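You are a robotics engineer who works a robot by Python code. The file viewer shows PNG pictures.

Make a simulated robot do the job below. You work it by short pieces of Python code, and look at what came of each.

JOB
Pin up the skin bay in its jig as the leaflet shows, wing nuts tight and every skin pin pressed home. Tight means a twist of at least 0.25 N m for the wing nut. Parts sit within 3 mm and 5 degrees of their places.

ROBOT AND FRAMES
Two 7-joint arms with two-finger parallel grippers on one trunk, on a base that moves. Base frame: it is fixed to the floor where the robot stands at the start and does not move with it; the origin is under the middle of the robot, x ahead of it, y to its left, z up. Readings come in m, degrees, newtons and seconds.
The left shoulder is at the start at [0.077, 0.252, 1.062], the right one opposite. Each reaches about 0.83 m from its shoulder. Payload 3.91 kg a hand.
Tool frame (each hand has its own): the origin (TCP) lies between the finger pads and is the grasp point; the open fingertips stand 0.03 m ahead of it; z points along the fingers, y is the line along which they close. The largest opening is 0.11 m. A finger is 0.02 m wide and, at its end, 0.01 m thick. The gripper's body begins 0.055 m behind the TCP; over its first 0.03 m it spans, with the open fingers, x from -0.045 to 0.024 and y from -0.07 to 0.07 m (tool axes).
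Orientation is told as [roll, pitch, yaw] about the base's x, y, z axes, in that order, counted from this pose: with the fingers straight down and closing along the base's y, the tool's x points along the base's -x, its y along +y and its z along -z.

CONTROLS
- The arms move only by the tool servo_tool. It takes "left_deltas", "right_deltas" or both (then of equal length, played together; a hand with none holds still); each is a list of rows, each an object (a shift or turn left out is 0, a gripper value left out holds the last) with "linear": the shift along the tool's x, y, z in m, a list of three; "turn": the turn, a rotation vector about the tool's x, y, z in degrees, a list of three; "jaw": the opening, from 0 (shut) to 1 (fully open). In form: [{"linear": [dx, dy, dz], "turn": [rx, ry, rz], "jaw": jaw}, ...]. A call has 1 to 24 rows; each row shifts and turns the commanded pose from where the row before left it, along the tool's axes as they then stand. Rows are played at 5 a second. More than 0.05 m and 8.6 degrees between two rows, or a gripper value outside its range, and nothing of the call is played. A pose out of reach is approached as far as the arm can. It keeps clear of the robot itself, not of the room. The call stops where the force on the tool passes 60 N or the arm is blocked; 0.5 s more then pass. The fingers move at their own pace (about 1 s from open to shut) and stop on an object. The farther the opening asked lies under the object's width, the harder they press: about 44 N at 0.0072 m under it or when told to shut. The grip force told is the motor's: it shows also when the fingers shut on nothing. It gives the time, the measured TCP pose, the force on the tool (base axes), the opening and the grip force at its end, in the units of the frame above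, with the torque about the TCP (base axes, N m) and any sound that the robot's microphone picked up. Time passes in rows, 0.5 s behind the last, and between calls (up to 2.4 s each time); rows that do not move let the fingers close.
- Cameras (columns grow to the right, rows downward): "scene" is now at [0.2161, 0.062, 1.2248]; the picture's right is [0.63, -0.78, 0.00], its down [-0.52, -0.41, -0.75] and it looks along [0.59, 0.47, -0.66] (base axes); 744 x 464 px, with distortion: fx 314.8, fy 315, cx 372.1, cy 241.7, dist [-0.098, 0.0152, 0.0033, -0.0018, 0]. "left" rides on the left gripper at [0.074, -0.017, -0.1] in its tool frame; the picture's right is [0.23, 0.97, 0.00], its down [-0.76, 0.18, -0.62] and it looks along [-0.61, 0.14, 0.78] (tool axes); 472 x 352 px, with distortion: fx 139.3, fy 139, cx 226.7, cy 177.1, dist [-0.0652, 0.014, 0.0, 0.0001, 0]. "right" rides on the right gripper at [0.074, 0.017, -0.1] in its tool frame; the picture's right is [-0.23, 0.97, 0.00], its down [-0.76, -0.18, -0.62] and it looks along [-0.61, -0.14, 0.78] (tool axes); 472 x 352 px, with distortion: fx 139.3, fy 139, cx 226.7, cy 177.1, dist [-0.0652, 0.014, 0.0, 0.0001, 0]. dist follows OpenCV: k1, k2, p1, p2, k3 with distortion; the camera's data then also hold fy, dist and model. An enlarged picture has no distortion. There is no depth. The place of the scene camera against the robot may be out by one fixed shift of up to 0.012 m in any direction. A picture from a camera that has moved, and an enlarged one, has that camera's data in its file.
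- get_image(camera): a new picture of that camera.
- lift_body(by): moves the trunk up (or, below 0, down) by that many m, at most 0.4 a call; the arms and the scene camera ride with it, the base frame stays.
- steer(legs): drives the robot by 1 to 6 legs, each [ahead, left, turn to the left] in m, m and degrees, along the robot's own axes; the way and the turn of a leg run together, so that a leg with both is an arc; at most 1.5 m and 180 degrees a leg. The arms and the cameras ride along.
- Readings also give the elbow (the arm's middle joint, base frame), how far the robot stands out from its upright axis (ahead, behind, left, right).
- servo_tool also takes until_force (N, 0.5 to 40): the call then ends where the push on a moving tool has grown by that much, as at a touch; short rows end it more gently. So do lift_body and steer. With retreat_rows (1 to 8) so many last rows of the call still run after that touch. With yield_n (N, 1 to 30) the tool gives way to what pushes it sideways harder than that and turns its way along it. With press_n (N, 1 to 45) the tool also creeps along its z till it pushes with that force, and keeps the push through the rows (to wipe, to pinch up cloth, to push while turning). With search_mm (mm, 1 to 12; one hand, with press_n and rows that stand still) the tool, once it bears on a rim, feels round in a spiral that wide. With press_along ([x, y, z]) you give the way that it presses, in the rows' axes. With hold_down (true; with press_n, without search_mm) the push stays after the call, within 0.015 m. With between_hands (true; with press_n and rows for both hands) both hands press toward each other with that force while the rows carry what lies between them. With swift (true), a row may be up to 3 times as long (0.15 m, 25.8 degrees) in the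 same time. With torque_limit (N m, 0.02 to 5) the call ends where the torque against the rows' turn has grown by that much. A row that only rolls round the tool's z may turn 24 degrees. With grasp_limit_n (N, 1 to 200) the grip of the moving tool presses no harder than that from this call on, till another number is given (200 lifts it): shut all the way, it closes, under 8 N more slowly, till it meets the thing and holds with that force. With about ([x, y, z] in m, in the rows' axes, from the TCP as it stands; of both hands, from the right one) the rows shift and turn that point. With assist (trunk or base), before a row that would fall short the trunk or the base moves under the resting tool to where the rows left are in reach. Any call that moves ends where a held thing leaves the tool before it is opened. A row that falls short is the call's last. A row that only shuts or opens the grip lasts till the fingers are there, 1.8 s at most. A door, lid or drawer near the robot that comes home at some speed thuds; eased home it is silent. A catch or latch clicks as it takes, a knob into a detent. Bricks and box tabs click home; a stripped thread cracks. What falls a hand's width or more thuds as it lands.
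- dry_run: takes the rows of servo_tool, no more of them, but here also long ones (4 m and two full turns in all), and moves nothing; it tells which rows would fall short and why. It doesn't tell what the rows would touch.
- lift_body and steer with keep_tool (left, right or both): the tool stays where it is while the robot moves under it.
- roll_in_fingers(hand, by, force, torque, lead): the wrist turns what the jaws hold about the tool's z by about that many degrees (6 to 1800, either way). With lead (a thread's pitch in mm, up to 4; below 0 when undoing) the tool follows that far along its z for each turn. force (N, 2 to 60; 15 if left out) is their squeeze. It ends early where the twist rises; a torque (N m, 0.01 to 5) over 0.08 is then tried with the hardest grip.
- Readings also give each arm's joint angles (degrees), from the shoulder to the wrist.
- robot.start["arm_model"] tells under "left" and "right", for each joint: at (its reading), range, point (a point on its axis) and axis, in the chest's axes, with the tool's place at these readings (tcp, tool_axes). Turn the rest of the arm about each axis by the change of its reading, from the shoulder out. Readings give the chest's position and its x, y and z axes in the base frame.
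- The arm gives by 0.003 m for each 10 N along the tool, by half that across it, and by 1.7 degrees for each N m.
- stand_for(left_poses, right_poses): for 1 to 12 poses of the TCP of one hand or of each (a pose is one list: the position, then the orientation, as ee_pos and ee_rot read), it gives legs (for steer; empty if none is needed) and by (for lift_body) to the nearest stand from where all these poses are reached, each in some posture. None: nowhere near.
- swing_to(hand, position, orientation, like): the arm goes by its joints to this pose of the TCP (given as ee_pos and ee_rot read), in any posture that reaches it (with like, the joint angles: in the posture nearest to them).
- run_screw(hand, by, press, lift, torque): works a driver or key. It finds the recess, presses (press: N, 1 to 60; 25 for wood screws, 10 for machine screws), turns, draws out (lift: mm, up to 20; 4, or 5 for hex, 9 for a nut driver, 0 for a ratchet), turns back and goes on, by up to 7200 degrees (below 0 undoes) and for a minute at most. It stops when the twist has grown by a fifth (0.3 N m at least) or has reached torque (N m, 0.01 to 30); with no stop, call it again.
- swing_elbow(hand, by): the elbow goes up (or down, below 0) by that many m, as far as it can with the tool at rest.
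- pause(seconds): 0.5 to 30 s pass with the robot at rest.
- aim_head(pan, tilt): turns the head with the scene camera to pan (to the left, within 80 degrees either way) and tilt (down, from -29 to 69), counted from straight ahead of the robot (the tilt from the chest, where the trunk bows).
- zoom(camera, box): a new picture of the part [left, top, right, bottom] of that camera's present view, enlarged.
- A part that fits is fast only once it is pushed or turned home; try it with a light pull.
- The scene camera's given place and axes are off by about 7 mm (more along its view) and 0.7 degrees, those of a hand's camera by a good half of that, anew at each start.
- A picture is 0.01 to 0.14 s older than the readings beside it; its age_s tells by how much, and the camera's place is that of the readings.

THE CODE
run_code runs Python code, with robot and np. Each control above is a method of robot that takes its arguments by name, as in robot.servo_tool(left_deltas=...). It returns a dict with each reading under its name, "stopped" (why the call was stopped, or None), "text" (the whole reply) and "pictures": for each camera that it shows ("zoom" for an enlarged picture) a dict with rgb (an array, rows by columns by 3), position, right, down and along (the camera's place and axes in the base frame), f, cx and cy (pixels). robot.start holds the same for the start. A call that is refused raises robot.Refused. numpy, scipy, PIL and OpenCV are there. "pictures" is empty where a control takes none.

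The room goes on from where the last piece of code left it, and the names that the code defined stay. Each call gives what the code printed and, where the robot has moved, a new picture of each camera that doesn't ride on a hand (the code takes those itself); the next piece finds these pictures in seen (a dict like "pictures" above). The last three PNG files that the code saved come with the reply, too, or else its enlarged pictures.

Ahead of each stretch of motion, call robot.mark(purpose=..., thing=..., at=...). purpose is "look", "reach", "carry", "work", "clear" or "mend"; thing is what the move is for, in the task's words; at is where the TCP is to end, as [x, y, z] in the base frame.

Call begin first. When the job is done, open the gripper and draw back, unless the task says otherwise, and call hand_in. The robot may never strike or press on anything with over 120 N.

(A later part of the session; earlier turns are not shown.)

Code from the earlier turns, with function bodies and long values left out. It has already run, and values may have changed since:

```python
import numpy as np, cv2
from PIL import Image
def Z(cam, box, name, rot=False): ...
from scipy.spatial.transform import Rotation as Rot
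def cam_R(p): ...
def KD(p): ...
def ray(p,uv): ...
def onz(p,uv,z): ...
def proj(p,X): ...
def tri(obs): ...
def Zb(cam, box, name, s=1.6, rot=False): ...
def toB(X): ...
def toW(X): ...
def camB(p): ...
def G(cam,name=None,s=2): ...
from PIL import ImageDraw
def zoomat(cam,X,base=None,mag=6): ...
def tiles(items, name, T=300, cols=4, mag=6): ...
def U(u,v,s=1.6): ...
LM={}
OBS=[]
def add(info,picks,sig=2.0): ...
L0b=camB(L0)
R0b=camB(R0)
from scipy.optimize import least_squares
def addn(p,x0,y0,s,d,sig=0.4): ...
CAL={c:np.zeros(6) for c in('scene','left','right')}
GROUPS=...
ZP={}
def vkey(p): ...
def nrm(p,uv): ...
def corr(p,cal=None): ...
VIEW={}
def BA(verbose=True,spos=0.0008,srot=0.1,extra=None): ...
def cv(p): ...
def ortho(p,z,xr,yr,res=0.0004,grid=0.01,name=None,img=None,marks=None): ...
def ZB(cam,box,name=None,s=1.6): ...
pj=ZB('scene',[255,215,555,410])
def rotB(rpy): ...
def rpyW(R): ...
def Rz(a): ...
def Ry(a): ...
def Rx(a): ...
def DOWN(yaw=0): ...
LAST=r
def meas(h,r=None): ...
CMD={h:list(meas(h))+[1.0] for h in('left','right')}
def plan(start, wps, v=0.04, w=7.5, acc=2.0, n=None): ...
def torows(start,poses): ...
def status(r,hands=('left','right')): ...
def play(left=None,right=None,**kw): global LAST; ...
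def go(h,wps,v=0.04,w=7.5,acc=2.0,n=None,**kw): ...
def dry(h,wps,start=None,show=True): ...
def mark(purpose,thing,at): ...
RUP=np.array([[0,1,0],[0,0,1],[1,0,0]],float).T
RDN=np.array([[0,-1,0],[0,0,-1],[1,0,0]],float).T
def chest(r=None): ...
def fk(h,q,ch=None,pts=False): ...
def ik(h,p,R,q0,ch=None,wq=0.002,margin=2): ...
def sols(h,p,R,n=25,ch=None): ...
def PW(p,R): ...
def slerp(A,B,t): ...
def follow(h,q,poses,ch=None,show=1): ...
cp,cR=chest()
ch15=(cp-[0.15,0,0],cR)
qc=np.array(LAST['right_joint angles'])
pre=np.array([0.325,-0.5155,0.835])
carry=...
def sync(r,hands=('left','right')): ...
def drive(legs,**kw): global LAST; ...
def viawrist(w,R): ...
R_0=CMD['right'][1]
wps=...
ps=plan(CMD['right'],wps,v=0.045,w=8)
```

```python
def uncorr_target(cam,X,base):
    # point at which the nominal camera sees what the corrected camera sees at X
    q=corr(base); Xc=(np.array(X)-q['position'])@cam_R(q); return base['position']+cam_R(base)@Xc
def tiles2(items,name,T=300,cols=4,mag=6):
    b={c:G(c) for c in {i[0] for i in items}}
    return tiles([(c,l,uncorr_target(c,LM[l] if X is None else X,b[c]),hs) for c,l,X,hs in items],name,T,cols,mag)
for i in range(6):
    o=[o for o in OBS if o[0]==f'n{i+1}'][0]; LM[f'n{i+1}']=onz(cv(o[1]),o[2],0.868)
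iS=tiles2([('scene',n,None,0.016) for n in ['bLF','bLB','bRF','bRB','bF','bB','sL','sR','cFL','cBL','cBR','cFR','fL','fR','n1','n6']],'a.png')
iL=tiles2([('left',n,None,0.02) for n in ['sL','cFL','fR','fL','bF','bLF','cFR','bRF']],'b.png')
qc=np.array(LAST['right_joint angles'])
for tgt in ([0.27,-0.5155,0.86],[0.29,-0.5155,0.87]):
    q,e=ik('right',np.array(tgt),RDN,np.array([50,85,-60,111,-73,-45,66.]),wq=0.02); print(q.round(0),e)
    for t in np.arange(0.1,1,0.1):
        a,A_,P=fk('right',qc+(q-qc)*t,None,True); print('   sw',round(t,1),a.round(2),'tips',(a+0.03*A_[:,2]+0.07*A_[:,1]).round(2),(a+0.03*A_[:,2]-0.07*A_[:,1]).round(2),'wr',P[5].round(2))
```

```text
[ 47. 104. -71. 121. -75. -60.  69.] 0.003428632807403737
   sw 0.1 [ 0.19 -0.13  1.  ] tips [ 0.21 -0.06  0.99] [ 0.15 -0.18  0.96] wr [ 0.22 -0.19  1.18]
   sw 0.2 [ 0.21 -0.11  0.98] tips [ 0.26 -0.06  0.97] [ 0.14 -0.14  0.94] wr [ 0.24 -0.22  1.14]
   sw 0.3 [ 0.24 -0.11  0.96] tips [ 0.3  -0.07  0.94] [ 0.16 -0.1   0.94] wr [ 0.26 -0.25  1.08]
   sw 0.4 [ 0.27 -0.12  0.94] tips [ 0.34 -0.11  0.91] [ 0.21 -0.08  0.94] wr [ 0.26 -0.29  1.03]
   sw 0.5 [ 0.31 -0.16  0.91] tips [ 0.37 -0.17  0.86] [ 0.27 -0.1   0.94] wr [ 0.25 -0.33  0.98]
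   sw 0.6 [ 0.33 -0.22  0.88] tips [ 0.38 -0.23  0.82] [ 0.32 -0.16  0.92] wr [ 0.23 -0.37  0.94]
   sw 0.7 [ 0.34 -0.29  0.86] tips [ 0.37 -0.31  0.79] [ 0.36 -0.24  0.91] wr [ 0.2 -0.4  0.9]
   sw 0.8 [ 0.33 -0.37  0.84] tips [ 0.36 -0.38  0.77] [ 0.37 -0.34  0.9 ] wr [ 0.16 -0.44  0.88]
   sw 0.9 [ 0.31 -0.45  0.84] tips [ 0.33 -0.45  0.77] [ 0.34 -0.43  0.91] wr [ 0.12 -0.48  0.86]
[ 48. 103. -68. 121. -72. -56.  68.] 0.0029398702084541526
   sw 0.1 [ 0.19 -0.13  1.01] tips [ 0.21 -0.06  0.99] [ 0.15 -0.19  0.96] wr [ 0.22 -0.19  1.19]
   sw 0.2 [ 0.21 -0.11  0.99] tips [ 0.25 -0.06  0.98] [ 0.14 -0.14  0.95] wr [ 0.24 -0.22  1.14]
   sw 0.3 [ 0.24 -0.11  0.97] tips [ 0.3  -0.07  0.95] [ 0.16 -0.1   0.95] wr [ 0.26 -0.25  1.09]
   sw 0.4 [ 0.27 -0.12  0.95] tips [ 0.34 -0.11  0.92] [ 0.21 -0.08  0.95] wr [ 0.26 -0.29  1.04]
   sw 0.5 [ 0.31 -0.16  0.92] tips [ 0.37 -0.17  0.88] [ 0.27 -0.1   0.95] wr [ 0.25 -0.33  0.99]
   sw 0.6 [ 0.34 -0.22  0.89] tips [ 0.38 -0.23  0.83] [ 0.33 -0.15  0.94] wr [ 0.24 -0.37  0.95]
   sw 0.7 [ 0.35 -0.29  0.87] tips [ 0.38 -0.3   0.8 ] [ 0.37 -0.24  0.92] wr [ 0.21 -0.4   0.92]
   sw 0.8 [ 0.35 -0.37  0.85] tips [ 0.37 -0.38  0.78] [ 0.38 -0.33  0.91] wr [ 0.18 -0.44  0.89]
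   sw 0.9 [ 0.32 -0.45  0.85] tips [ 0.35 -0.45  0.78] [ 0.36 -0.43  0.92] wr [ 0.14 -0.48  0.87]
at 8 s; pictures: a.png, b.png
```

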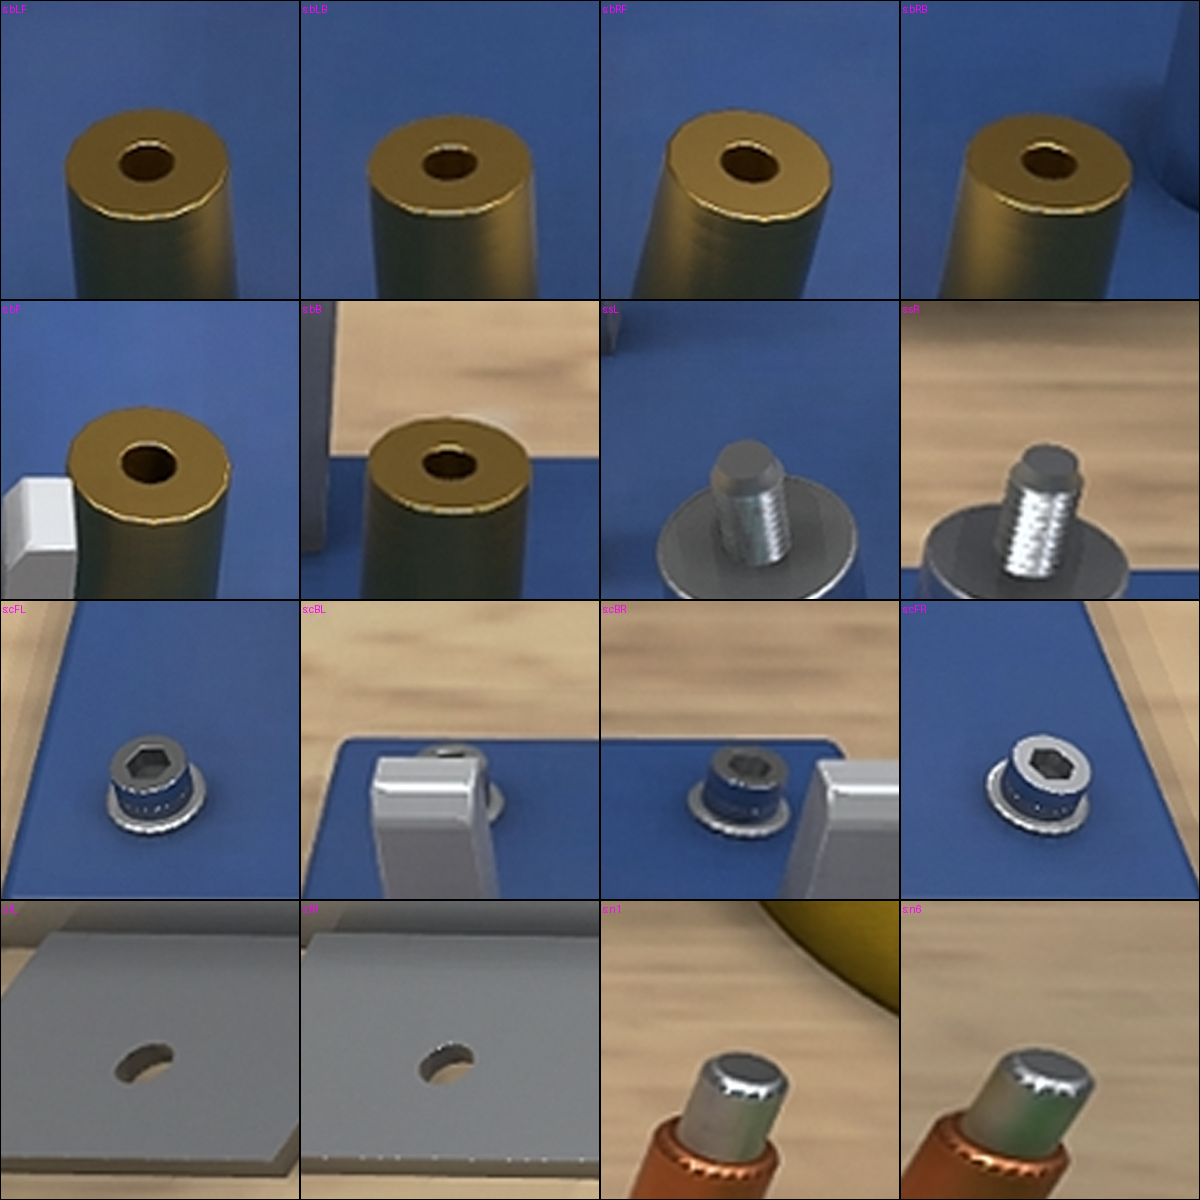

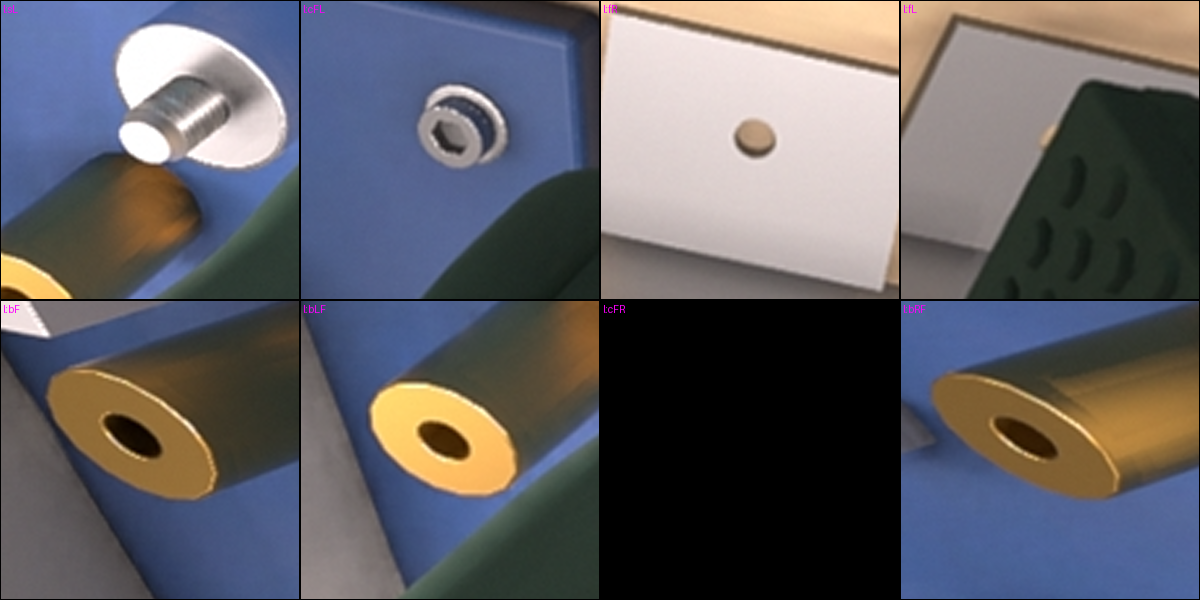

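```python
add(iS,{0:(147,163),1:(450,163),2:(749,162.5),3:(1049,162.5),4:(148.5,463),5:(449,464),6:(747,462),7:(1049,464),8:(148,762),10:(752,766),11:(1052,763),12:(144.5,1063.5),13:(446,1063.5),14:(747,1066),15:(1050,1064)})
add(iL,{0:(145,142),1:(450,137),2:(755,137.5),4:(132,435),5:(443,440),7:(1025,437)})
BA()
for tgt in ([0.27,-0.52,0.96],):
    q,e=ik('right',np.array(tgt),RDN,np.array([50,85,-60,111,-73,-45,66.]),wq=0.02); print(q.round(0),e)
    for t in np.arange(0.1,1,0.1):
        a,A_,P=fk('right',qc+(q-qc)*t,None,True); print('   sw',round(t,1),a.round(2),'tips',(a+0.03*A_[:,2]+0.07*A_[:,1]).round(2),(a+0.03*A_[:,2]-0.07*A_[:,1]).round(2),'wr',P[5].round(2))
    follow('right',q,plan((np.array(tgt),RDN,1),[([0.29,-0.517,0.86],),([0.33,-0.5155,0.831],),([0.379,-0.5155,0.83],),([0.385,-0.5,0.89],),([0.429,-0.076,0.89],),([0.429,-0.076,0.848],)],v=0.03),show=4)
```

```text
rms 0.4088581931422139 cost 20.21334924197976 []
scene [-0.7 -6.1 -8.6] [ 0.96 -0.17 -0.37] sd [1.6 2.2 2.2] [0.13 0.15 0.13]
left [0.1 1.3 4.1] [-0.36 -0.    0.23] sd [1.8 2.1 2.8] [0.17 0.13 0.14]
right [ 1.9 -2.   0.4] [ 0.03 -0.07  0.14] sd [1.6 2.1 2.5] [0.23 0.16 0.15]
left [0.2914 0.2556 1.1038] [-0.3 -0.   0.8] [-0.02  0.05 -0.01]
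left [0.4425 0.2545 1.1024] [ 0.4 -0.3 -0.4] [ 0.02 -0.03  0.06]
left [ 0.4932 -0.1299  1.1023] [-0.1  0.5 -0.2] [-0.03 -0.01 -0.02]
right [ 0.2567 -0.1422  1.1353] [ 0.1 -0.1  0. ] [ 0.   -0.01  0.01]
scene [0.0837 0.0001 1.2188] [ 0. -0. -0.] [ 0.04 -0.02 -0.  ]
scene [ 0.197  -0.1083  1.2248] [ 0.2 -0.   0.3] [-0.    0.02 -0.01]
scene [ 0.2343 -0.0001  1.2186] [-0.2 -0.  -0.4] [-0.01 -0.01  0.  ]
bB [ 0.6297 -0.0474  0.8453] [2.9 2.  3.1]
bF [ 0.4585 -0.0474  0.8455] [2.2 1.6 3.1]
bLB [0.59   0.0521 0.8455] [2.7 1.9 3.1]
bLF [0.4984 0.052  0.8454] [2.4 1.8 3.1]
bRB [ 0.5896 -0.1469  0.8454] [2.8 1.9 3.1]
bRF [ 0.4982 -0.147   0.8454] [2.4 1.8 3.1]
cBL [0.6638 0.1318 0.8193] [3.2 2.2 3.1]
cBR [ 0.6633 -0.2266  0.8193] [3.2 2.2 3.1]
cFL [0.4248 0.1318 0.8193] [2.2 1.8 3.1]
cFR [ 0.4245 -0.2264  0.8193] [2.2 1.8 3.1]
fL [0.4412 0.4232 0.8044] [2.6 2.6 3.2]
fR [0.4394 0.2518 0.8044] [2.4 2.1 3.2]
kB [ 0.5793 -0.4894  0.8295] [3.3 3.2 3.2]
kBR [ 0.5816 -0.6243  0.8295] [3.6 4.  3.2]
kF [ 0.4083 -0.4897  0.8294] [2.4 2.8 3.2]
kFL [ 0.4065 -0.3556  0.8295] [2.2 2.2 3.2]
kLB [ 0.5396 -0.3902  0.8295] [3.  2.6 3.2]
kLF [ 0.4481 -0.3905  0.8295] [2.4 2.4 3.2]
kRB [ 0.5395 -0.5887  0.8295] [3.3 3.7 3.2]
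kRF [ 0.4482 -0.5896  0.8295] [2.8 3.6 3.2]
n1 [ 0.6515 -0.3264  0.8645] [5.3 3.4 4.1]
n2 [ 0.6497 -0.3652  0.8645] [5.1 3.5 4.1]
n3 [ 0.6488 -0.404   0.8645] [5.2 3.8 4.1]
n4 [ 0.6495 -0.4439  0.8645] [5.2 4.2 4.1]
n5 [ 0.6496 -0.4836  0.8645] [5.3 4.5 4.1]
n6 [ 0.6507 -0.525   0.8645] [5.5 5.  4.1]
sL [0.4566 0.0867 0.8585] [2.3 1.8 3. ]
sR [ 0.6314 -0.1818  0.8585] [3.  2.1 3. ]
t1h1 [0.5883 0.3913 0.8044] [3.  2.7 3.2]
[ 56. 119. -70. 130. -70. -51.  74.] 0.004991611005912535
   sw 0.1 [ 0.18 -0.14  1.01] tips [ 0.21 -0.07  0.99] [ 0.15 -0.19  0.96] wr [ 0.21 -0.19  1.19]
   sw 0.2 [ 0.2  -0.13  0.99] tips [ 0.25 -0.08  0.98] [ 0.14 -0.15  0.95] wr [ 0.23 -0.23  1.15]
   sw 0.3 [ 0.23 -0.13  0.97] tips [ 0.29 -0.1   0.95] [ 0.15 -0.12  0.95] wr [ 0.24 -0.27  1.1 ]
   sw 0.4 [ 0.26 -0.15  0.96] tips [ 0.33 -0.14  0.92] [ 0.2  -0.11  0.96] wr [ 0.24 -0.31  1.06]
   sw 0.5 [ 0.29 -0.19  0.94] tips [ 0.35 -0.2   0.89] [ 0.25 -0.13  0.96] wr [ 0.23 -0.35  1.02]
   sw 0.6 [ 0.31 -0.25  0.92] tips [ 0.36 -0.27  0.86] [ 0.3  -0.18  0.96] wr [ 0.21 -0.39  0.99]
   sw 0.7 [ 0.32 -0.31  0.91] tips [ 0.35 -0.33  0.85] [ 0.34 -0.26  0.96] wr [ 0.18 -0.43  0.97]
   sw 0.8 [ 0.32 -0.39  0.91] tips [ 0.34 -0.4   0.84] [ 0.35 -0.35  0.97] wr [ 0.15 -0.46  0.96]
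   sw 0.9 [ 0.3  -0.46  0.93] tips [ 0.32 -0.47  0.86] [ 0.34 -0.44  0.99] wr [ 0.11 -0.49  0.95]
0 [ 0.27  -0.52   0.953] [ 56. 118. -70. 130. -70. -52.  74.] e 0.0 elb [-0.12 -0.56  1.19] wr [ 0.08 -0.52  0.95]
4 [ 0.299 -0.516  0.848] [ 53.  99. -72. 117. -74. -55.  67.] e 0.0 elb [-0.07 -0.58  1.09] wr [ 0.11 -0.52  0.85]
8 [ 0.383 -0.51   0.861] [ 60.  89. -65. 109. -66. -41.  59.] e 0.0 elb [-0.05 -0.58  1.04] wr [ 0.19 -0.51  0.86]
12 [ 0.398 -0.415  0.89 ] [ 65.  82. -62. 121. -44. -45.  31.] e 0.0 elb [-0.02 -0.58  1.01] wr [ 0.21 -0.41  0.89]
16 [ 0.41  -0.298  0.89 ] [ 70.  65. -65. 126. -34. -58.   8.] e 0.0 elb [ 0.04 -0.54  0.94] wr [ 0.22 -0.3   0.89]
20 [ 0.42  -0.181  0.89 ] [ 75.  44. -69. 124. -33. -71.  -6.] e 0.0 elb [ 0.11 -0.46  0.88] wr [ 0.23 -0.18  0.89]
24 [ 0.429 -0.076  0.877] [ 77.  26. -73. 113. -38. -78. -10.] e 0.0 elb [ 0.15 -0.37  0.84] wr [ 0.24 -0.08  0.88]
26 [ 0.429 -0.076  0.848] [ 74.  25. -75. 110. -41. -76.  -6.] e 0.0 elb [ 0.14 -0.37  0.84] wr [ 0.24 -0.08  0.85]
at 8 s; pictures: none, as the robot has not moved
```

```python
def swing(h,p,R,like=None):
    global LAST
    kw={} if like is None else {'like':[float(x) for x in like]}
    r=robot.swing_to(hand=h,position=[float(x) for x in toW(p)],orientation=[float(x) for x in rpyW(R)],**kw); LAST=r
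    CMD[h][:2]=[np.array(p,float),R]; status(r,[h]); return r
mark("reach","skin",[0.382,-0.519,0.8285])
r=swing('right',[0.27,-0.52,0.96],RDN,[56,119,-70,130,-70,-51,74])
if not r['stopped']:
    ps=plan(CMD['right'],[([0.285,-0.519,0.865],None,0.4),([0.325,-0.519,0.8285],None,0.13)],v=0.035)
    t=robot.dry_run(right_deltas=torows(CMD['right'],ps))['text']; print(t)
    if 'every row' in t: r=play(right=ps)
R2=G('right','a.png')
```

```text
t 12.6 stopped: None
right pos [ 0.2682 -0.52    0.9604] -cmd [-1.8  0.   0.4] rot-cmd [ 0.1 -0.   0. ] F [-1.1  0.2 -1. ] M [0.03 0.03 0.04] gap 0.1101 grip 0.1 q [56.2, 118.9, -69.8, 129.9, -70.2, -51.3, 74.3] elb [-0.119 -0.557  1.191]
every row is in reach
t 14.4 stopped: None
right pos [ 0.3251 -0.5185  0.8287] -cmd [0.1 0.5 0.2] rot-cmd [-0.   0.  -0.2] F [-1.1 -0.4  0.3] M [ 0.01  0.01 -0.03] gap 0.0145 grip 0.1 q [53.3, 92.9, -70.2, 111.1, -73.8, -51.9, 66.4] elb [-0.06  -0.585  1.057]
  > right joints allow a turn about the tool's z of: [100.0, -230.0]
at 14 s; pictures: scene, a.png
```

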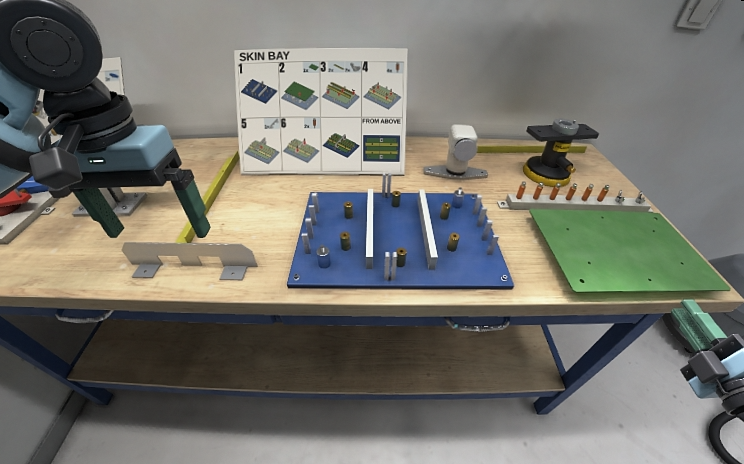

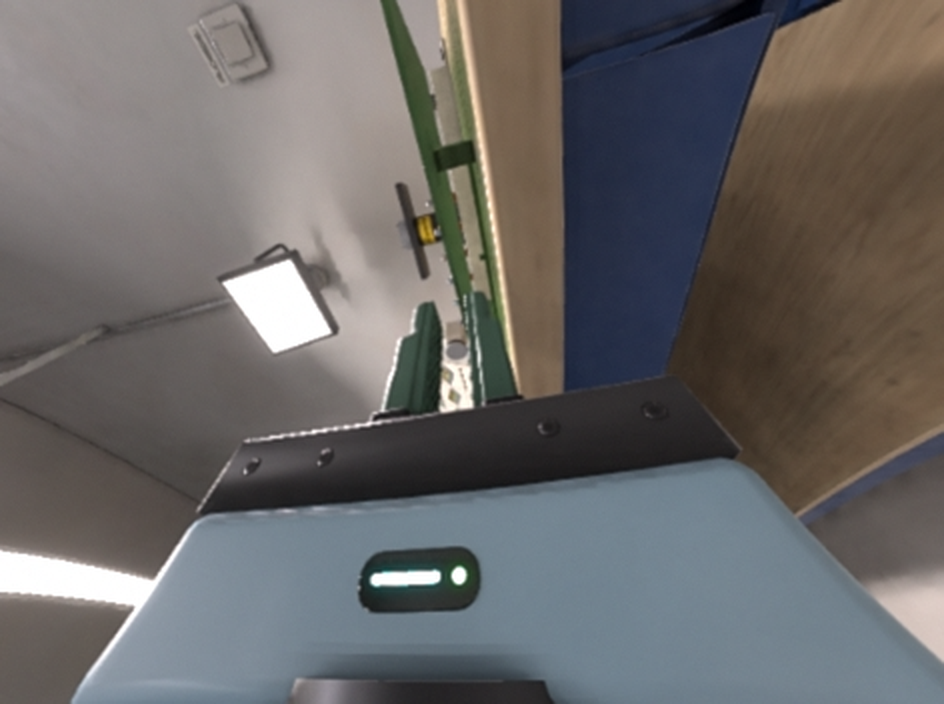

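```python
def overlay(p,name,pts=(),lines=(),s=2.5,useview=True):
    q=cv(p) if useview else corr(p)
    im=Image.fromarray(p['rgb']); im=im.resize((int(im.width*s),int(im.height*s)),Image.LANCZOS); d=ImageDraw.Draw(im)
    def P(X): u,v=proj(q,X); return ((u+.5)*s-.5,(v+.5)*s-.5)
    for X in pts:
        u,v=P(X); d.line([u-6,v,u+6,v],fill=(255,0,0)); d.line([u,v-6,u,v+6],fill=(255,0,0))
    for L in lines:
        L=np.array(L,float); pp=[]
        for a,b in zip(L[:-1],L[1:]):
            for t in np.linspace(0,1,8):
                X=a+(b-a)*t
                if (X-q['position'])@q['along']>0.02: pp.append(P(X))
        if len(pp)>1: d.line(pp,fill=(255,255,0))
    im.save(name)
def fingerlines(h,gap=None,r=None):
    p,R=meas(h,r); g=(gap or (r or LAST)[h+'_finger_gap'])/2; out=[]
    for s in(1,-1):
        out.append([p+R@np.array(x) for x in([0.01,s*g,-0.01],[0.01,s*g,0.03],[-0.01,s*g,0.03],[-0.01,s*g,-0.01])])
    return out
pz=ZB('right',[170,60,290,200])
overlay(pz,'a.png',lines=[[[0.385,-0.332,0.8295],[0.385,-0.647,0.8295]],[[0.381,-0.3,0.8025],[0.381,-0.65,0.8025]]]+fingerlines('right'))
pz2=ZB('right',[195,115,274,174])
overlay(pz2,'b.png',lines=[[[0.385,-0.332,0.8295],[0.385,-0.647,0.8295]],[[0.381,-0.3,0.8025],[0.381,-0.65,0.8025]]]+fingerlines('right'))
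pz3=ZB('scene',[600,250,744,380]); overlay(pz3,'c.png',lines=[[[0.385,-0.332,0.8295],[0.385,-0.647,0.8295]]]+fingerlines('right'),s=1.6)
```

```text
at 14 s; pictures: a.png, b.png, c.png
```

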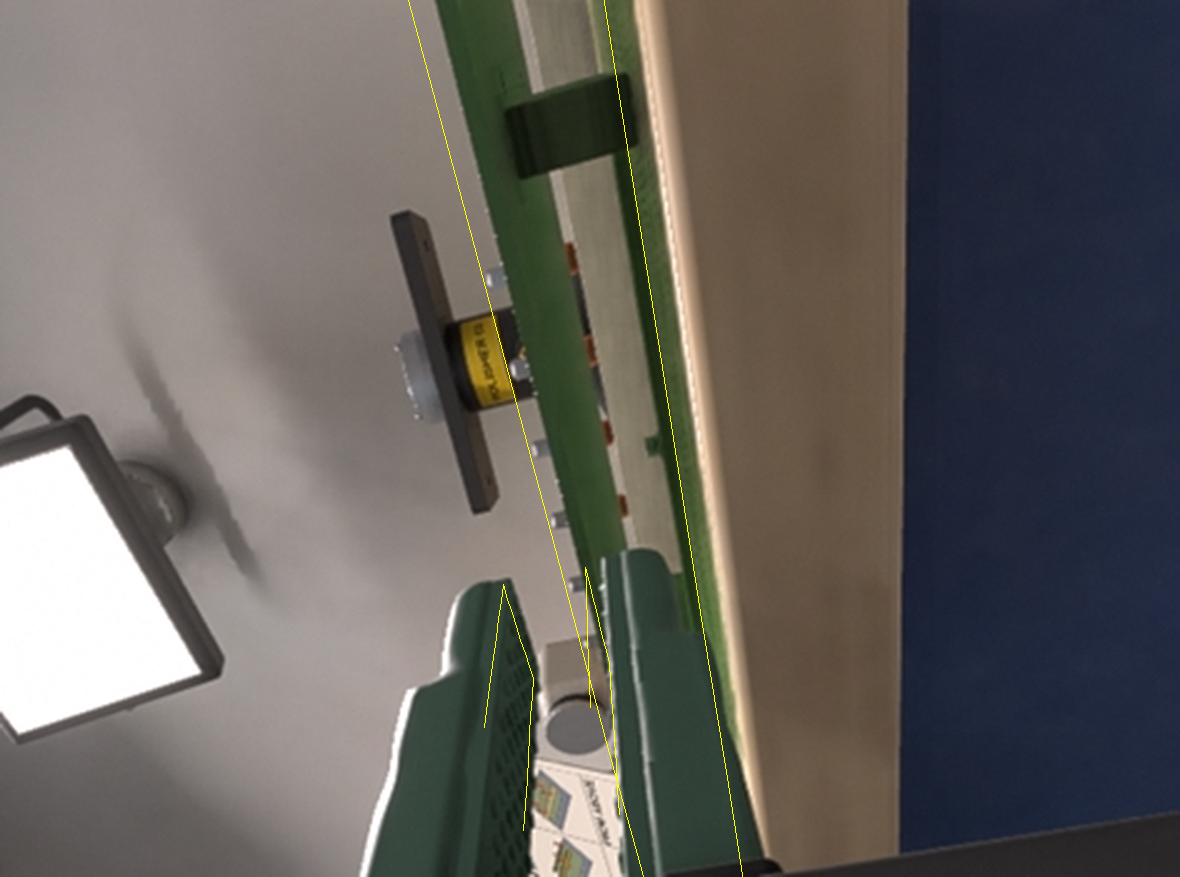

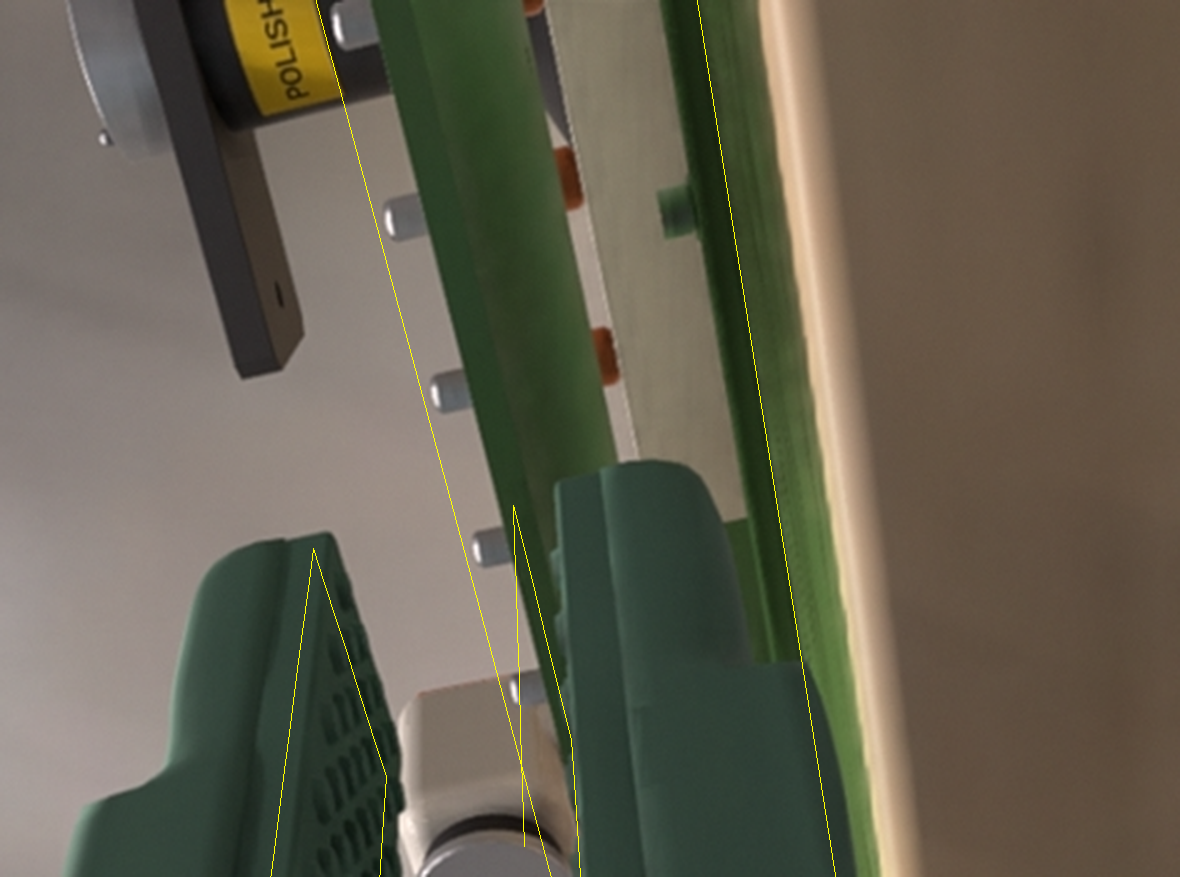

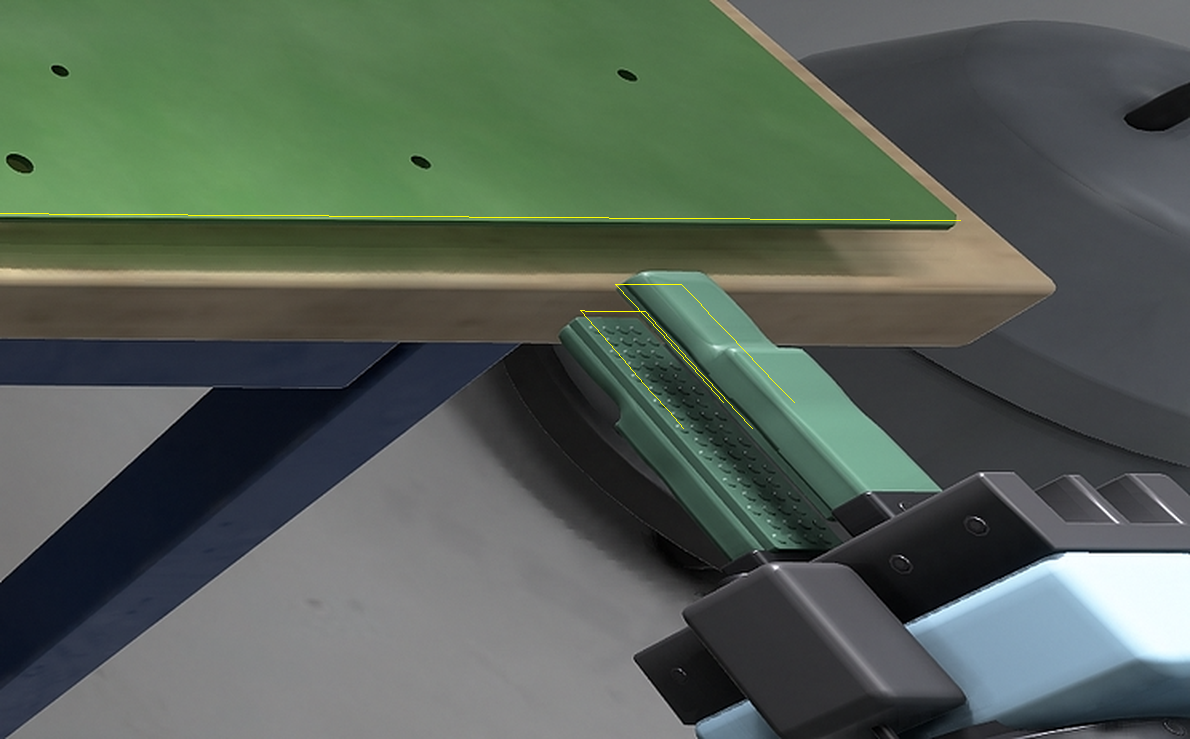

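```python
def tool2B(h,x,r=None):
    p,R=meas(h,r); return p+R@np.array(x,float)
gl=LAST['left_finger_gap']/2; gr=LAST['right_finger_gap']/2
iT=tiles2([('left','tl+',tool2B('left',[0,gl,0.026]),0.016),('left','tl-',tool2B('left',[0,-gl,0.026]),0.016),('right','tr',tool2B('right',[0,0,0.026]),0.018),
   ('scene','tl+',tool2B('left',[0,gl,0.026]),0.018),('scene','tl-',tool2B('left',[0,-gl,0.026]),0.018),('scene','tr',tool2B('right',[0,0,0.026]),0.022)],'a.png',T=400,cols=3)
print(pz2['f'])
iK=tiles2([('scene',n,None,0.016) for n in ['kFL','kLF','kF','kRF','kLB','kB','kRB','kBR','n2','n3','n4','n5']],'b.png')
```

```text
808.5
at 14 s; pictures: a.png, b.png
```

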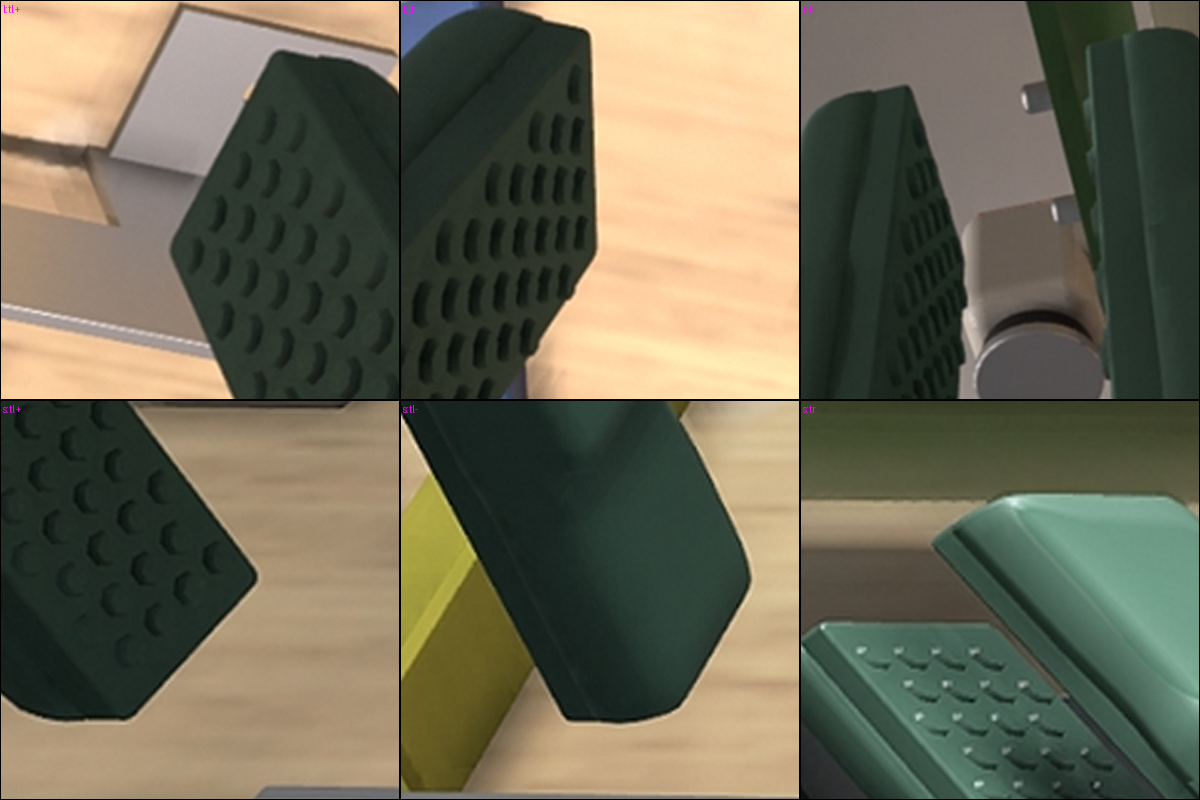

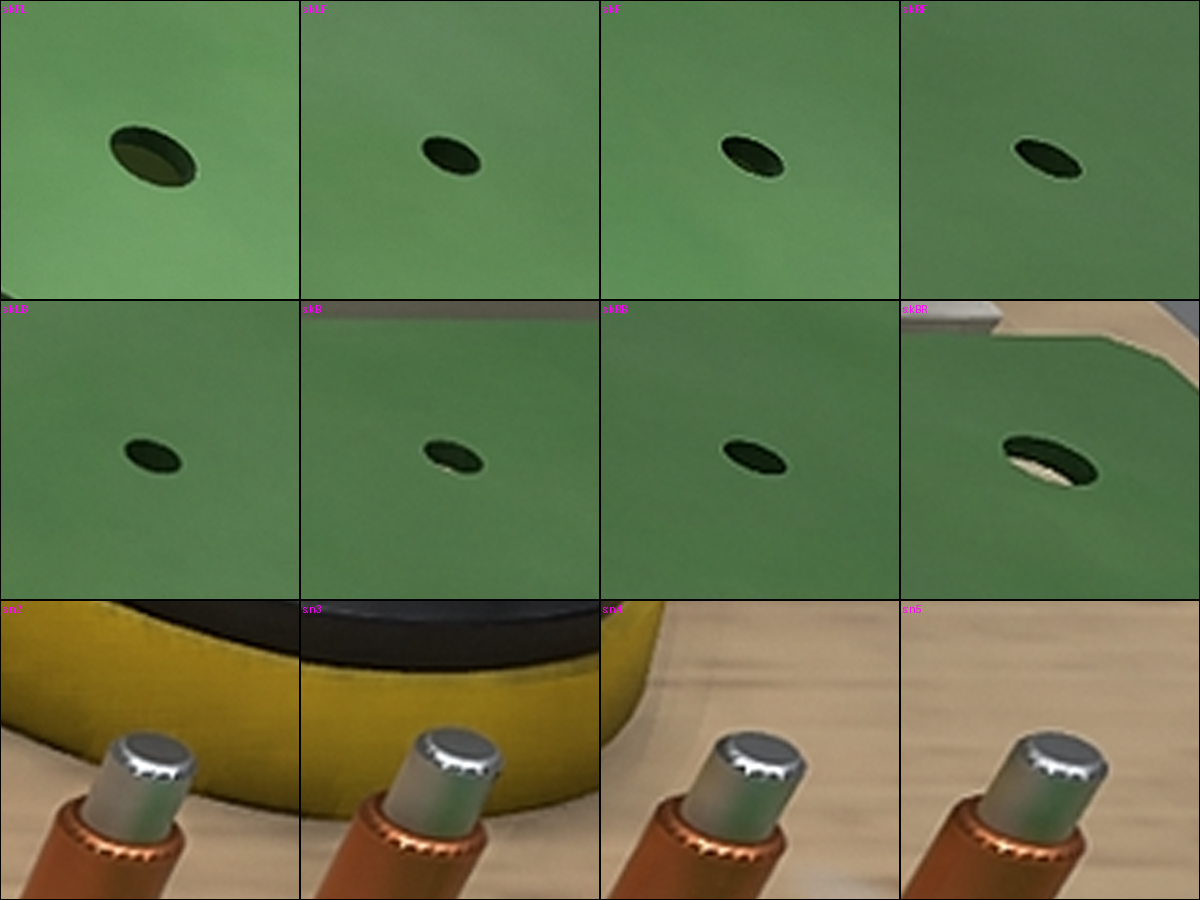

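```python
def strip(q): return {k:v for k,v in q.items() if k not in('rgb','full')}
add(iK,{0:(153,156.5),1:(451.5,155.5),2:(752.5,156.5),3:(1048,158.5),4:(153,456),5:(453.5,456.5),6:(755,457),7:(1050,460.5),8:(153,746),9:(458,742),10:(761,746),11:(1061,745)})
for l,uv in (('n5',(334,24)),('n4',(386,219)),('n3',(432,393)),('n2',(473,549)),('n1',(511,690))): OBS.append((l,strip(pz2),U(*uv,2.5),1.0))
OBS[:]=[o for o in OBS if not(o[0][0]=='n' and 'dist' in o[1])]
# nominal mounts
MOUNT={}
for h,pp,rr in (('left',[L0b,G('left')],[robot.start,LAST]),('right',[R0b,G('right')],[robot.start,LAST])):
    ms=[]
    for p_,r_ in zip(pp,rr):
        t,R=meas(h,r_); ms.append((R.T@(p_['position']-t),R.T@cam_R(p_)))
        print(h,ms[-1][0],Rot.from_matrix(ms[-1][1]).as_rotvec(degrees=True))
    MOUNT[h]=(np.mean([m[0] for m in ms],0),Rot.from_matrix(np.array([m[1] for m in ms])).mean().as_matrix())
def toolpose(p):
    t,R=MOUNT[p['cam']]; Rt=cam_R(p)@R.T; return p['position']-Rt@t,Rt
TOBS=[]  # (hand, sx, sy, halfgap, p, uv, toolpose or None)
tl=toolpose(G('left')); tr=toolpose(G('right'))
TOBS+=[('left',1,1,gl,strip(iT[0]),(276,46),None),('left',-1,1,gl,strip(iT[0]),(167,250),None),('left',1,-1,gl,strip(iT[1]),(591,27),None),('left',-1,-1,gl,strip(iT[1]),(599,250),None),
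 ('right',1,-1,gr,strip(iT[2]),(909,83),None),('right',-1,-1,gr,strip(iT[2]),(966,245),None),('right',1,1,gr,strip(iT[2]),(1086,43),None),
 ('left',1,1,gl,strip(iT[3]),(131,721),tl),('left',-1,1,gl,strip(iT[3]),(261,577),tl),('left',1,-1,gl,strip(iT[4]),(565,721),tl),
 ('right',-1,-1,gr,strip(iT[5]),(929,543),tr),('right',-1,1,gr,strip(iT[5]),(821,621),tr)]
FG=np.array([0.01,0.0005,0.03])
def BA(verbose=True,spos=0.0008,srot=0.1,extra=None):
    global FG
    labs=sorted({o[0] for o in OBS}); views=sorted({vkey(o[1]) for o in OBS}); cams=['scene','left','right']
    for l in labs:
        if l not in LM:
            o=[o for o in OBS if o[0]==l][0]; LM[l]=onz(o[1],o[2],0.83)
    li=np.array([labs.index(o[0]) for o in OBS]); vi=np.array([views.index(vkey(o[1])) for o in OBS]); ci=np.array([cams.index(o[1]['cam']) for o in OBS])
    P=np.array([o[1]['position'] for o in OBS]); Rn=np.array([cam_R(o[1]) for o in OBS]); N=np.array([nrm(o[1],o[2]) for o in OBS]); W=np.array([o[1]['f']/o[3] for o in OBS])
    nl,nv=len(labs),len(views)
    sc=np.array([[.006,.006,.008]+[np.radians(.5)]*3,[.003,.003,.004]+[np.radians(.3)]*3,[.003,.003,.004]+[np.radians(.3)]*3])
    sv=np.array([spos]*3+[np.radians(srot)]*3)
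    tA=[];tb=[]
    for h,sx,sy,g,p,uv,tp in TOBS:
        if tp is None: tA.append(MOUNT[h][1].T); tb.append(-MOUNT[h][1].T@MOUNT[h][0])
        else: tA.append(cam_R(p).T@tp[1]); tb.append(cam_R(p).T@(tp[0]-p['position']))
    tA=np.array(tA);tb=np.array(tb);tN=np.array([nrm(o[4],o[5]) for o in TOBS]);tc=np.array([cams.index(o[4]['cam']) for o in TOBS]);ts=np.array([0.0003 if o[6] is None else 0.0012 for o in TOBS])
    tS=np.array([[o[1],o[2],1] for o in TOBS]);tg=np.array([[0,o[3],0] for o in TOBS])
    def un(x): return x[:18].reshape(3,6),x[18:18+6*nv].reshape(nv,6),x[18+6*nv:-3].reshape(nl,3),x[-3:]
    def f(x):
        C,V,X,F=un(x)
        Xc=np.einsum('nij,ni->nj',Rn,X[li]-P)-C[ci,:3]-V[vi,:3]
        Xc=Rot.from_rotvec(C[ci,3:]+V[vi,3:]).inv().apply(Xc)
        Tc=Rot.from_rotvec(C[tc,3:]).inv().apply(np.einsum('nij,nj->ni',tA,tS*(tg+F))+tb-C[tc,:3])
        r=[((Xc[:,:2]/Xc[:,2:]-N)*W[:,None]).ravel(),((Tc[:,:2]-tN*Tc[:,2:])/ts[:,None]).ravel(),(C/sc).ravel(),(V/sv).ravel(),(F-[0.01,0.0005,0.03])/[0.0005,0.0007,0.002]]
        for g,ls in GROUPS.items():
            ix=[labs.index(l) for l in ls if l in labs]
            if ix: z=X[ix,2]; r.append((z-z.mean())/0.0002)
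        r.append(np.array([(X[i,2]-ZP.get(l,(0.83,0.1))[0])/ZP.get(l,(0.83,0.1))[1] for i,l in enumerate(labs)]))
        if extra: r.append(extra({l:X[i] for i,l in enumerate(labs)}))
        return np.concatenate(r)
    x0=np.concatenate([np.concatenate([CAL[c] for c in cams]),np.concatenate([VIEW.get(v,np.zeros(6)) for v in views]),np.concatenate([LM[l] for l in labs]),FG])
    s=least_squares(f,x0,x_scale=0.001,loss='soft_l1',f_scale=2.0)
    C,V,X,FG=un(s.x); cov=np.linalg.pinv(s.jac.T@s.jac); sd=np.sqrt(np.diag(cov)); Cs,Vs,Xs,Fs=un(sd)
    for i,c in enumerate(cams): CAL[c]=C[i]
    for i,l in enumerate(labs): LM[l]=X[i]
    for i,v in enumerate(views): VIEW[v]=V[i]
    res=s.fun[:2*len(OBS)].reshape(-1,2)
    print('rms',round(res.std(),2),'cost',round(s.cost,1),[(OBS[i][0],OBS[i][1]['cam'],res[i].round(1)) for i in range(len(OBS)) if np.abs(res[i]).max()>2.5],'finger',FG)
    if verbose is True: print('tool res',s.fun[2*len(OBS):2*len(OBS)+2*len(TOBS)].round(1))
    for i,c in enumerate(cams): print(c,(C[i,:3]*1000).round(1),np.degrees(C[i,3:]).round(2),'sd',(Cs[i,:3]*1000).round(1),np.degrees(Cs[i,3:]).round(2))
    if verbose is True:
        for i,v in enumerate(views): print(v[0],np.array(v[1:4]),(V[i,:3]*1000).round(1),np.degrees(V[i,3:]).round(2))
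    for i,l in enumerate(labs):
        if verbose is True or (verbose and l in verbose): print(l,X[i],(Xs[i]*1000).round(1))
BA()
def onx(p,uv,x):
    o,d=ray(p,uv); return o+d*(x-o[0])/d[0]
xe=LM['kF'][0]-0.0233
for uv in [(372,0),(415,0),(470,385),(510,385)]: print(onx(cv(pz2),U(*uv,2.5),xe))
for uv in [(765,0),(850,600)]: print('table',onx(cv(pz2),U(*uv,2.5),0.383))
for uv in [(515,177),(636,146),(505,110),(628,74)]: print('block',onx(cv(pz),U(*uv,2.5),0.42),onx(cv(pz),U(*uv,2.5),0.44))
```

```text
left [ 0.0748 -0.0183 -0.0998] [-32.456  -25.6561  73.8118]
left [ 0.0749 -0.0162 -0.1017] [-32.3433 -25.6952  73.8886]
right [ 0.0728  0.0172 -0.1011] [-27.5246 -34.5351  98.7126]
right [ 0.073   0.0175 -0.0998] [-27.3411 -34.5922  98.8138]
rms 0.4 cost 30.9 [('bB', 'left', array([2.5, 0.4]))] finger [0.0096 0.0008 0.0295]
tool res [-0.7  0.3  0.2 -1.3  0.4  0.6 -0.1  0.1  0.2 -1.1 -0.7  2.9  0.  -0.6 -0.4 -0.2 -0.3 -0.1 -0.4 -0.2  0.  -0.1 -0.   0.2]
scene [-0.7 -8.1 -8.8] [ 0.98 -0.11 -0.37] sd [1.  1.1 0.8] [0.12 0.08 0.08]
left [0.5 4.1 6.7] [-0.31 -0.07  0.2 ] sd [0.3 0.7 0.8] [0.17 0.09 0.09]
right [-0.2 -0.5  0.6] [-0.12 -0.09  0.17] sd [0.4 0.9 1.1] [0.19 0.12 0.11]
left [0.2914 0.2556 1.1038] [-0.2 -0.3  0.2] [0.   0.03 0.01]
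left [0.4425 0.2545 1.1024] [ 0.4 -0.1 -0.7] [ 0.01 -0.03  0.06]
left [ 0.4932 -0.1299  1.1023] [ 0.1  1.2 -0.4] [-0.05 -0.   -0.01]
right [ 0.2251 -0.5911  0.8112] [0.3 0.1 0. ] [-0.01  0.03  0.01]
right [ 0.2567 -0.1422  1.1353] [ 0.7 -0.3  0.4] [ 0.01 -0.    0.01]
scene [0.0835 0.0001 1.2202] [-0.2  0.1 -0.1] [ 0.    0.03 -0.01]
scene [0.0837 0.0001 1.2188] [ 0.1  0.3 -0.2] [ 0.01  0.01 -0.  ]
scene [ 0.197  -0.1083  1.2248] [ 0.8 -0.1  0.6] [-0.    0.05 -0.02]
scene [ 0.2343 -0.0001  1.2186] [-0.  -0.2  0.1] [-0.02  0.01 -0.01]
bB [ 0.6343 -0.0488  0.8439] [1.  0.5 1.1]
bF [ 0.4619 -0.0486  0.8441] [0.7 0.5 1.1]
bLB [0.5943 0.0514 0.844 ] [0.9 0.5 1.1]
bLF [0.5021 0.0515 0.844 ] [0.7 0.5 1.1]
bRB [ 0.5939 -0.1489  0.844 ] [1.  0.6 1.1]
bRF [ 0.5018 -0.149   0.844 ] [0.8 0.6 1.1]
cBL [0.6687 0.1317 0.8177] [1.3 0.6 1.2]
cBR [ 0.6682 -0.2294  0.8177] [1.4 0.9 1.2]
cFL [0.428  0.1319 0.8177] [0.7 0.5 1.1]
cFR [ 0.4275 -0.229   0.8177] [0.8 0.8 1.2]
fL [0.4446 0.4249 0.8028] [0.9 1.  1.2]
fR [0.4427 0.2525 0.8028] [0.8 0.6 1.2]
kB [ 0.5835 -0.4946  0.828 ] [1.5 1.6 1.3]
kBR [ 0.5853 -0.63    0.828 ] [1.7 2.1 1.3]
kF [ 0.4111 -0.4945  0.828 ] [1.1 1.5 1.3]
kFL [ 0.4093 -0.3592  0.828 ] [0.9 1.1 1.3]
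kLB [ 0.5436 -0.3944  0.828 ] [1.3 1.3 1.3]
kLF [ 0.4514 -0.3944  0.828 ] [1.  1.2 1.3]
kRB [ 0.5433 -0.5949  0.828 ] [1.5 1.9 1.3]
kRF [ 0.4511 -0.5948  0.828 ] [1.3 1.9 1.3]
n1 [ 0.6545 -0.329   0.8643] [1.4 0.9 1. ]
n2 [ 0.6548 -0.3689  0.8644] [1.4 1.  1.1]
n3 [ 0.6547 -0.409   0.8643] [1.4 1.  1. ]
n4 [ 0.6547 -0.4492  0.8643] [1.4 1.1 1. ]
n5 [ 0.6549 -0.4893  0.8644] [1.5 1.2 1. ]
n6 [ 0.6539 -0.5287  0.8643] [1.6 1.4 1.1]
sL [0.4601 0.0865 0.8572] [0.7 0.5 1.1]
sR [ 0.636  -0.1841  0.8572] [1.2 0.7 1.1]
t1h1 [0.5926 0.3927 0.8028] [1.2 1.  1.3]
[ 0.3878 -0.5536  0.828 ]
[ 0.3878 -0.5528  0.8248]
[ 0.3878 -0.5222  0.8279]
[ 0.3878 -0.5214  0.8246]
table [ 0.383  -0.5481  0.7996]
table [ 0.383  -0.497   0.7995]
block [ 0.42   -0.5788  0.825 ] [ 0.44   -0.5776  0.8264]
block [ 0.42   -0.5782  0.8012] [ 0.44   -0.5769  0.8002]
block [ 0.42   -0.5892  0.824 ] [ 0.44   -0.5891  0.8253]
block [ 0.42   -0.5891  0.8006] [ 0.44   -0.5889  0.7996]
at 14 s; pictures: none, as the robot has not moved
```

```python
for h,s in(('left',-1),('right',1)): MOUNT[h]=(np.array([0.074,s*0.0172,-0.1004]),MOUNT[h][1])
tl=toolpose(G('left')); tr=toolpose(G('right'))
TOBS[:]=[o[:6]+((None if o[6] is None else (tl if o[0]=='left' else tr)),) for o in TOBS]
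BA(verbose=['bF','bB','sL','sR','kF','kFL','kBR'])
print(tr[0],CMD['right'][0],meas('right')[0])
q=corr(R2); t,Rt=tr
for uv in [(244,440),(680,377),(198,515),(741,452)]:
    o,d=ray(q,U(*uv,2)); o=Rt.T@(o-t); d=Rt.T@d
    print('rail',o+d*(-0.055-o[2])/d[2],o+d*(0.024-o[0])/d[0])
ortho(pj,0.80,(0.36,0.43),(-0.2,0.1),0.00025,0.01,'a.png')
ps_=ZB('scene',[330,260,470,340]); ortho(ps_,0.80,(0.34,0.43),(-0.15,0.05),0.00025,0.01,'b.png')
ortho(pj,0.844,(0.40,0.50),(-0.15,0.05),0.0002,0.01,'c.png')
```

```text
rms 0.4 cost 30.1 [('bB', 'left', array([2.5, 0.4]))] finger [0.0096 0.0008 0.0299]
scene [-0.6 -7.8 -8.5] [ 0.98 -0.18 -0.4 ] sd [1.  1.1 0.8] [0.12 0.08 0.08]
left [0.5 3.4 6.2] [-0.34 -0.02  0.17] sd [0.3 0.7 0.8] [0.17 0.09 0.09]
right [0.2 0.5 0.9] [-0.03 -0.07  0.13] sd [0.4 0.9 1.1] [0.19 0.12 0.11]
bB [ 0.6337 -0.0482  0.8442] [1.  0.5 1.1]
bF [ 0.4615 -0.0483  0.8444] [0.7 0.5 1.1]
kBR [ 0.5852 -0.6283  0.8283] [1.7 2.1 1.3]
kF [ 0.4112 -0.4933  0.8283] [1.1 1.5 1.3]
kFL [ 0.4092 -0.3583  0.8283] [0.9 1.1 1.3]
sL [0.4595 0.0867 0.8575] [0.7 0.5 1.1]
sR [ 0.6355 -0.1834  0.8575] [1.2 0.7 1.1]
[ 0.3258 -0.5175  0.8286] [ 0.325  -0.519   0.8285] [ 0.3251 -0.5185  0.8287]
rail [ 0.0213 -0.0572 -0.055 ] [ 0.024  -0.0534 -0.0573]
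rail [ 0.0197  0.0581 -0.055 ] [ 0.024   0.0548 -0.0587]
rail [-0.0229 -0.1191 -0.055 ] [ 0.024  -0.0525 -0.077 ]
rail [-0.0208  0.0877 -0.055 ] [ 0.024   0.054  -0.0765]
at 14 s; pictures: a.png, b.png, c.png
```

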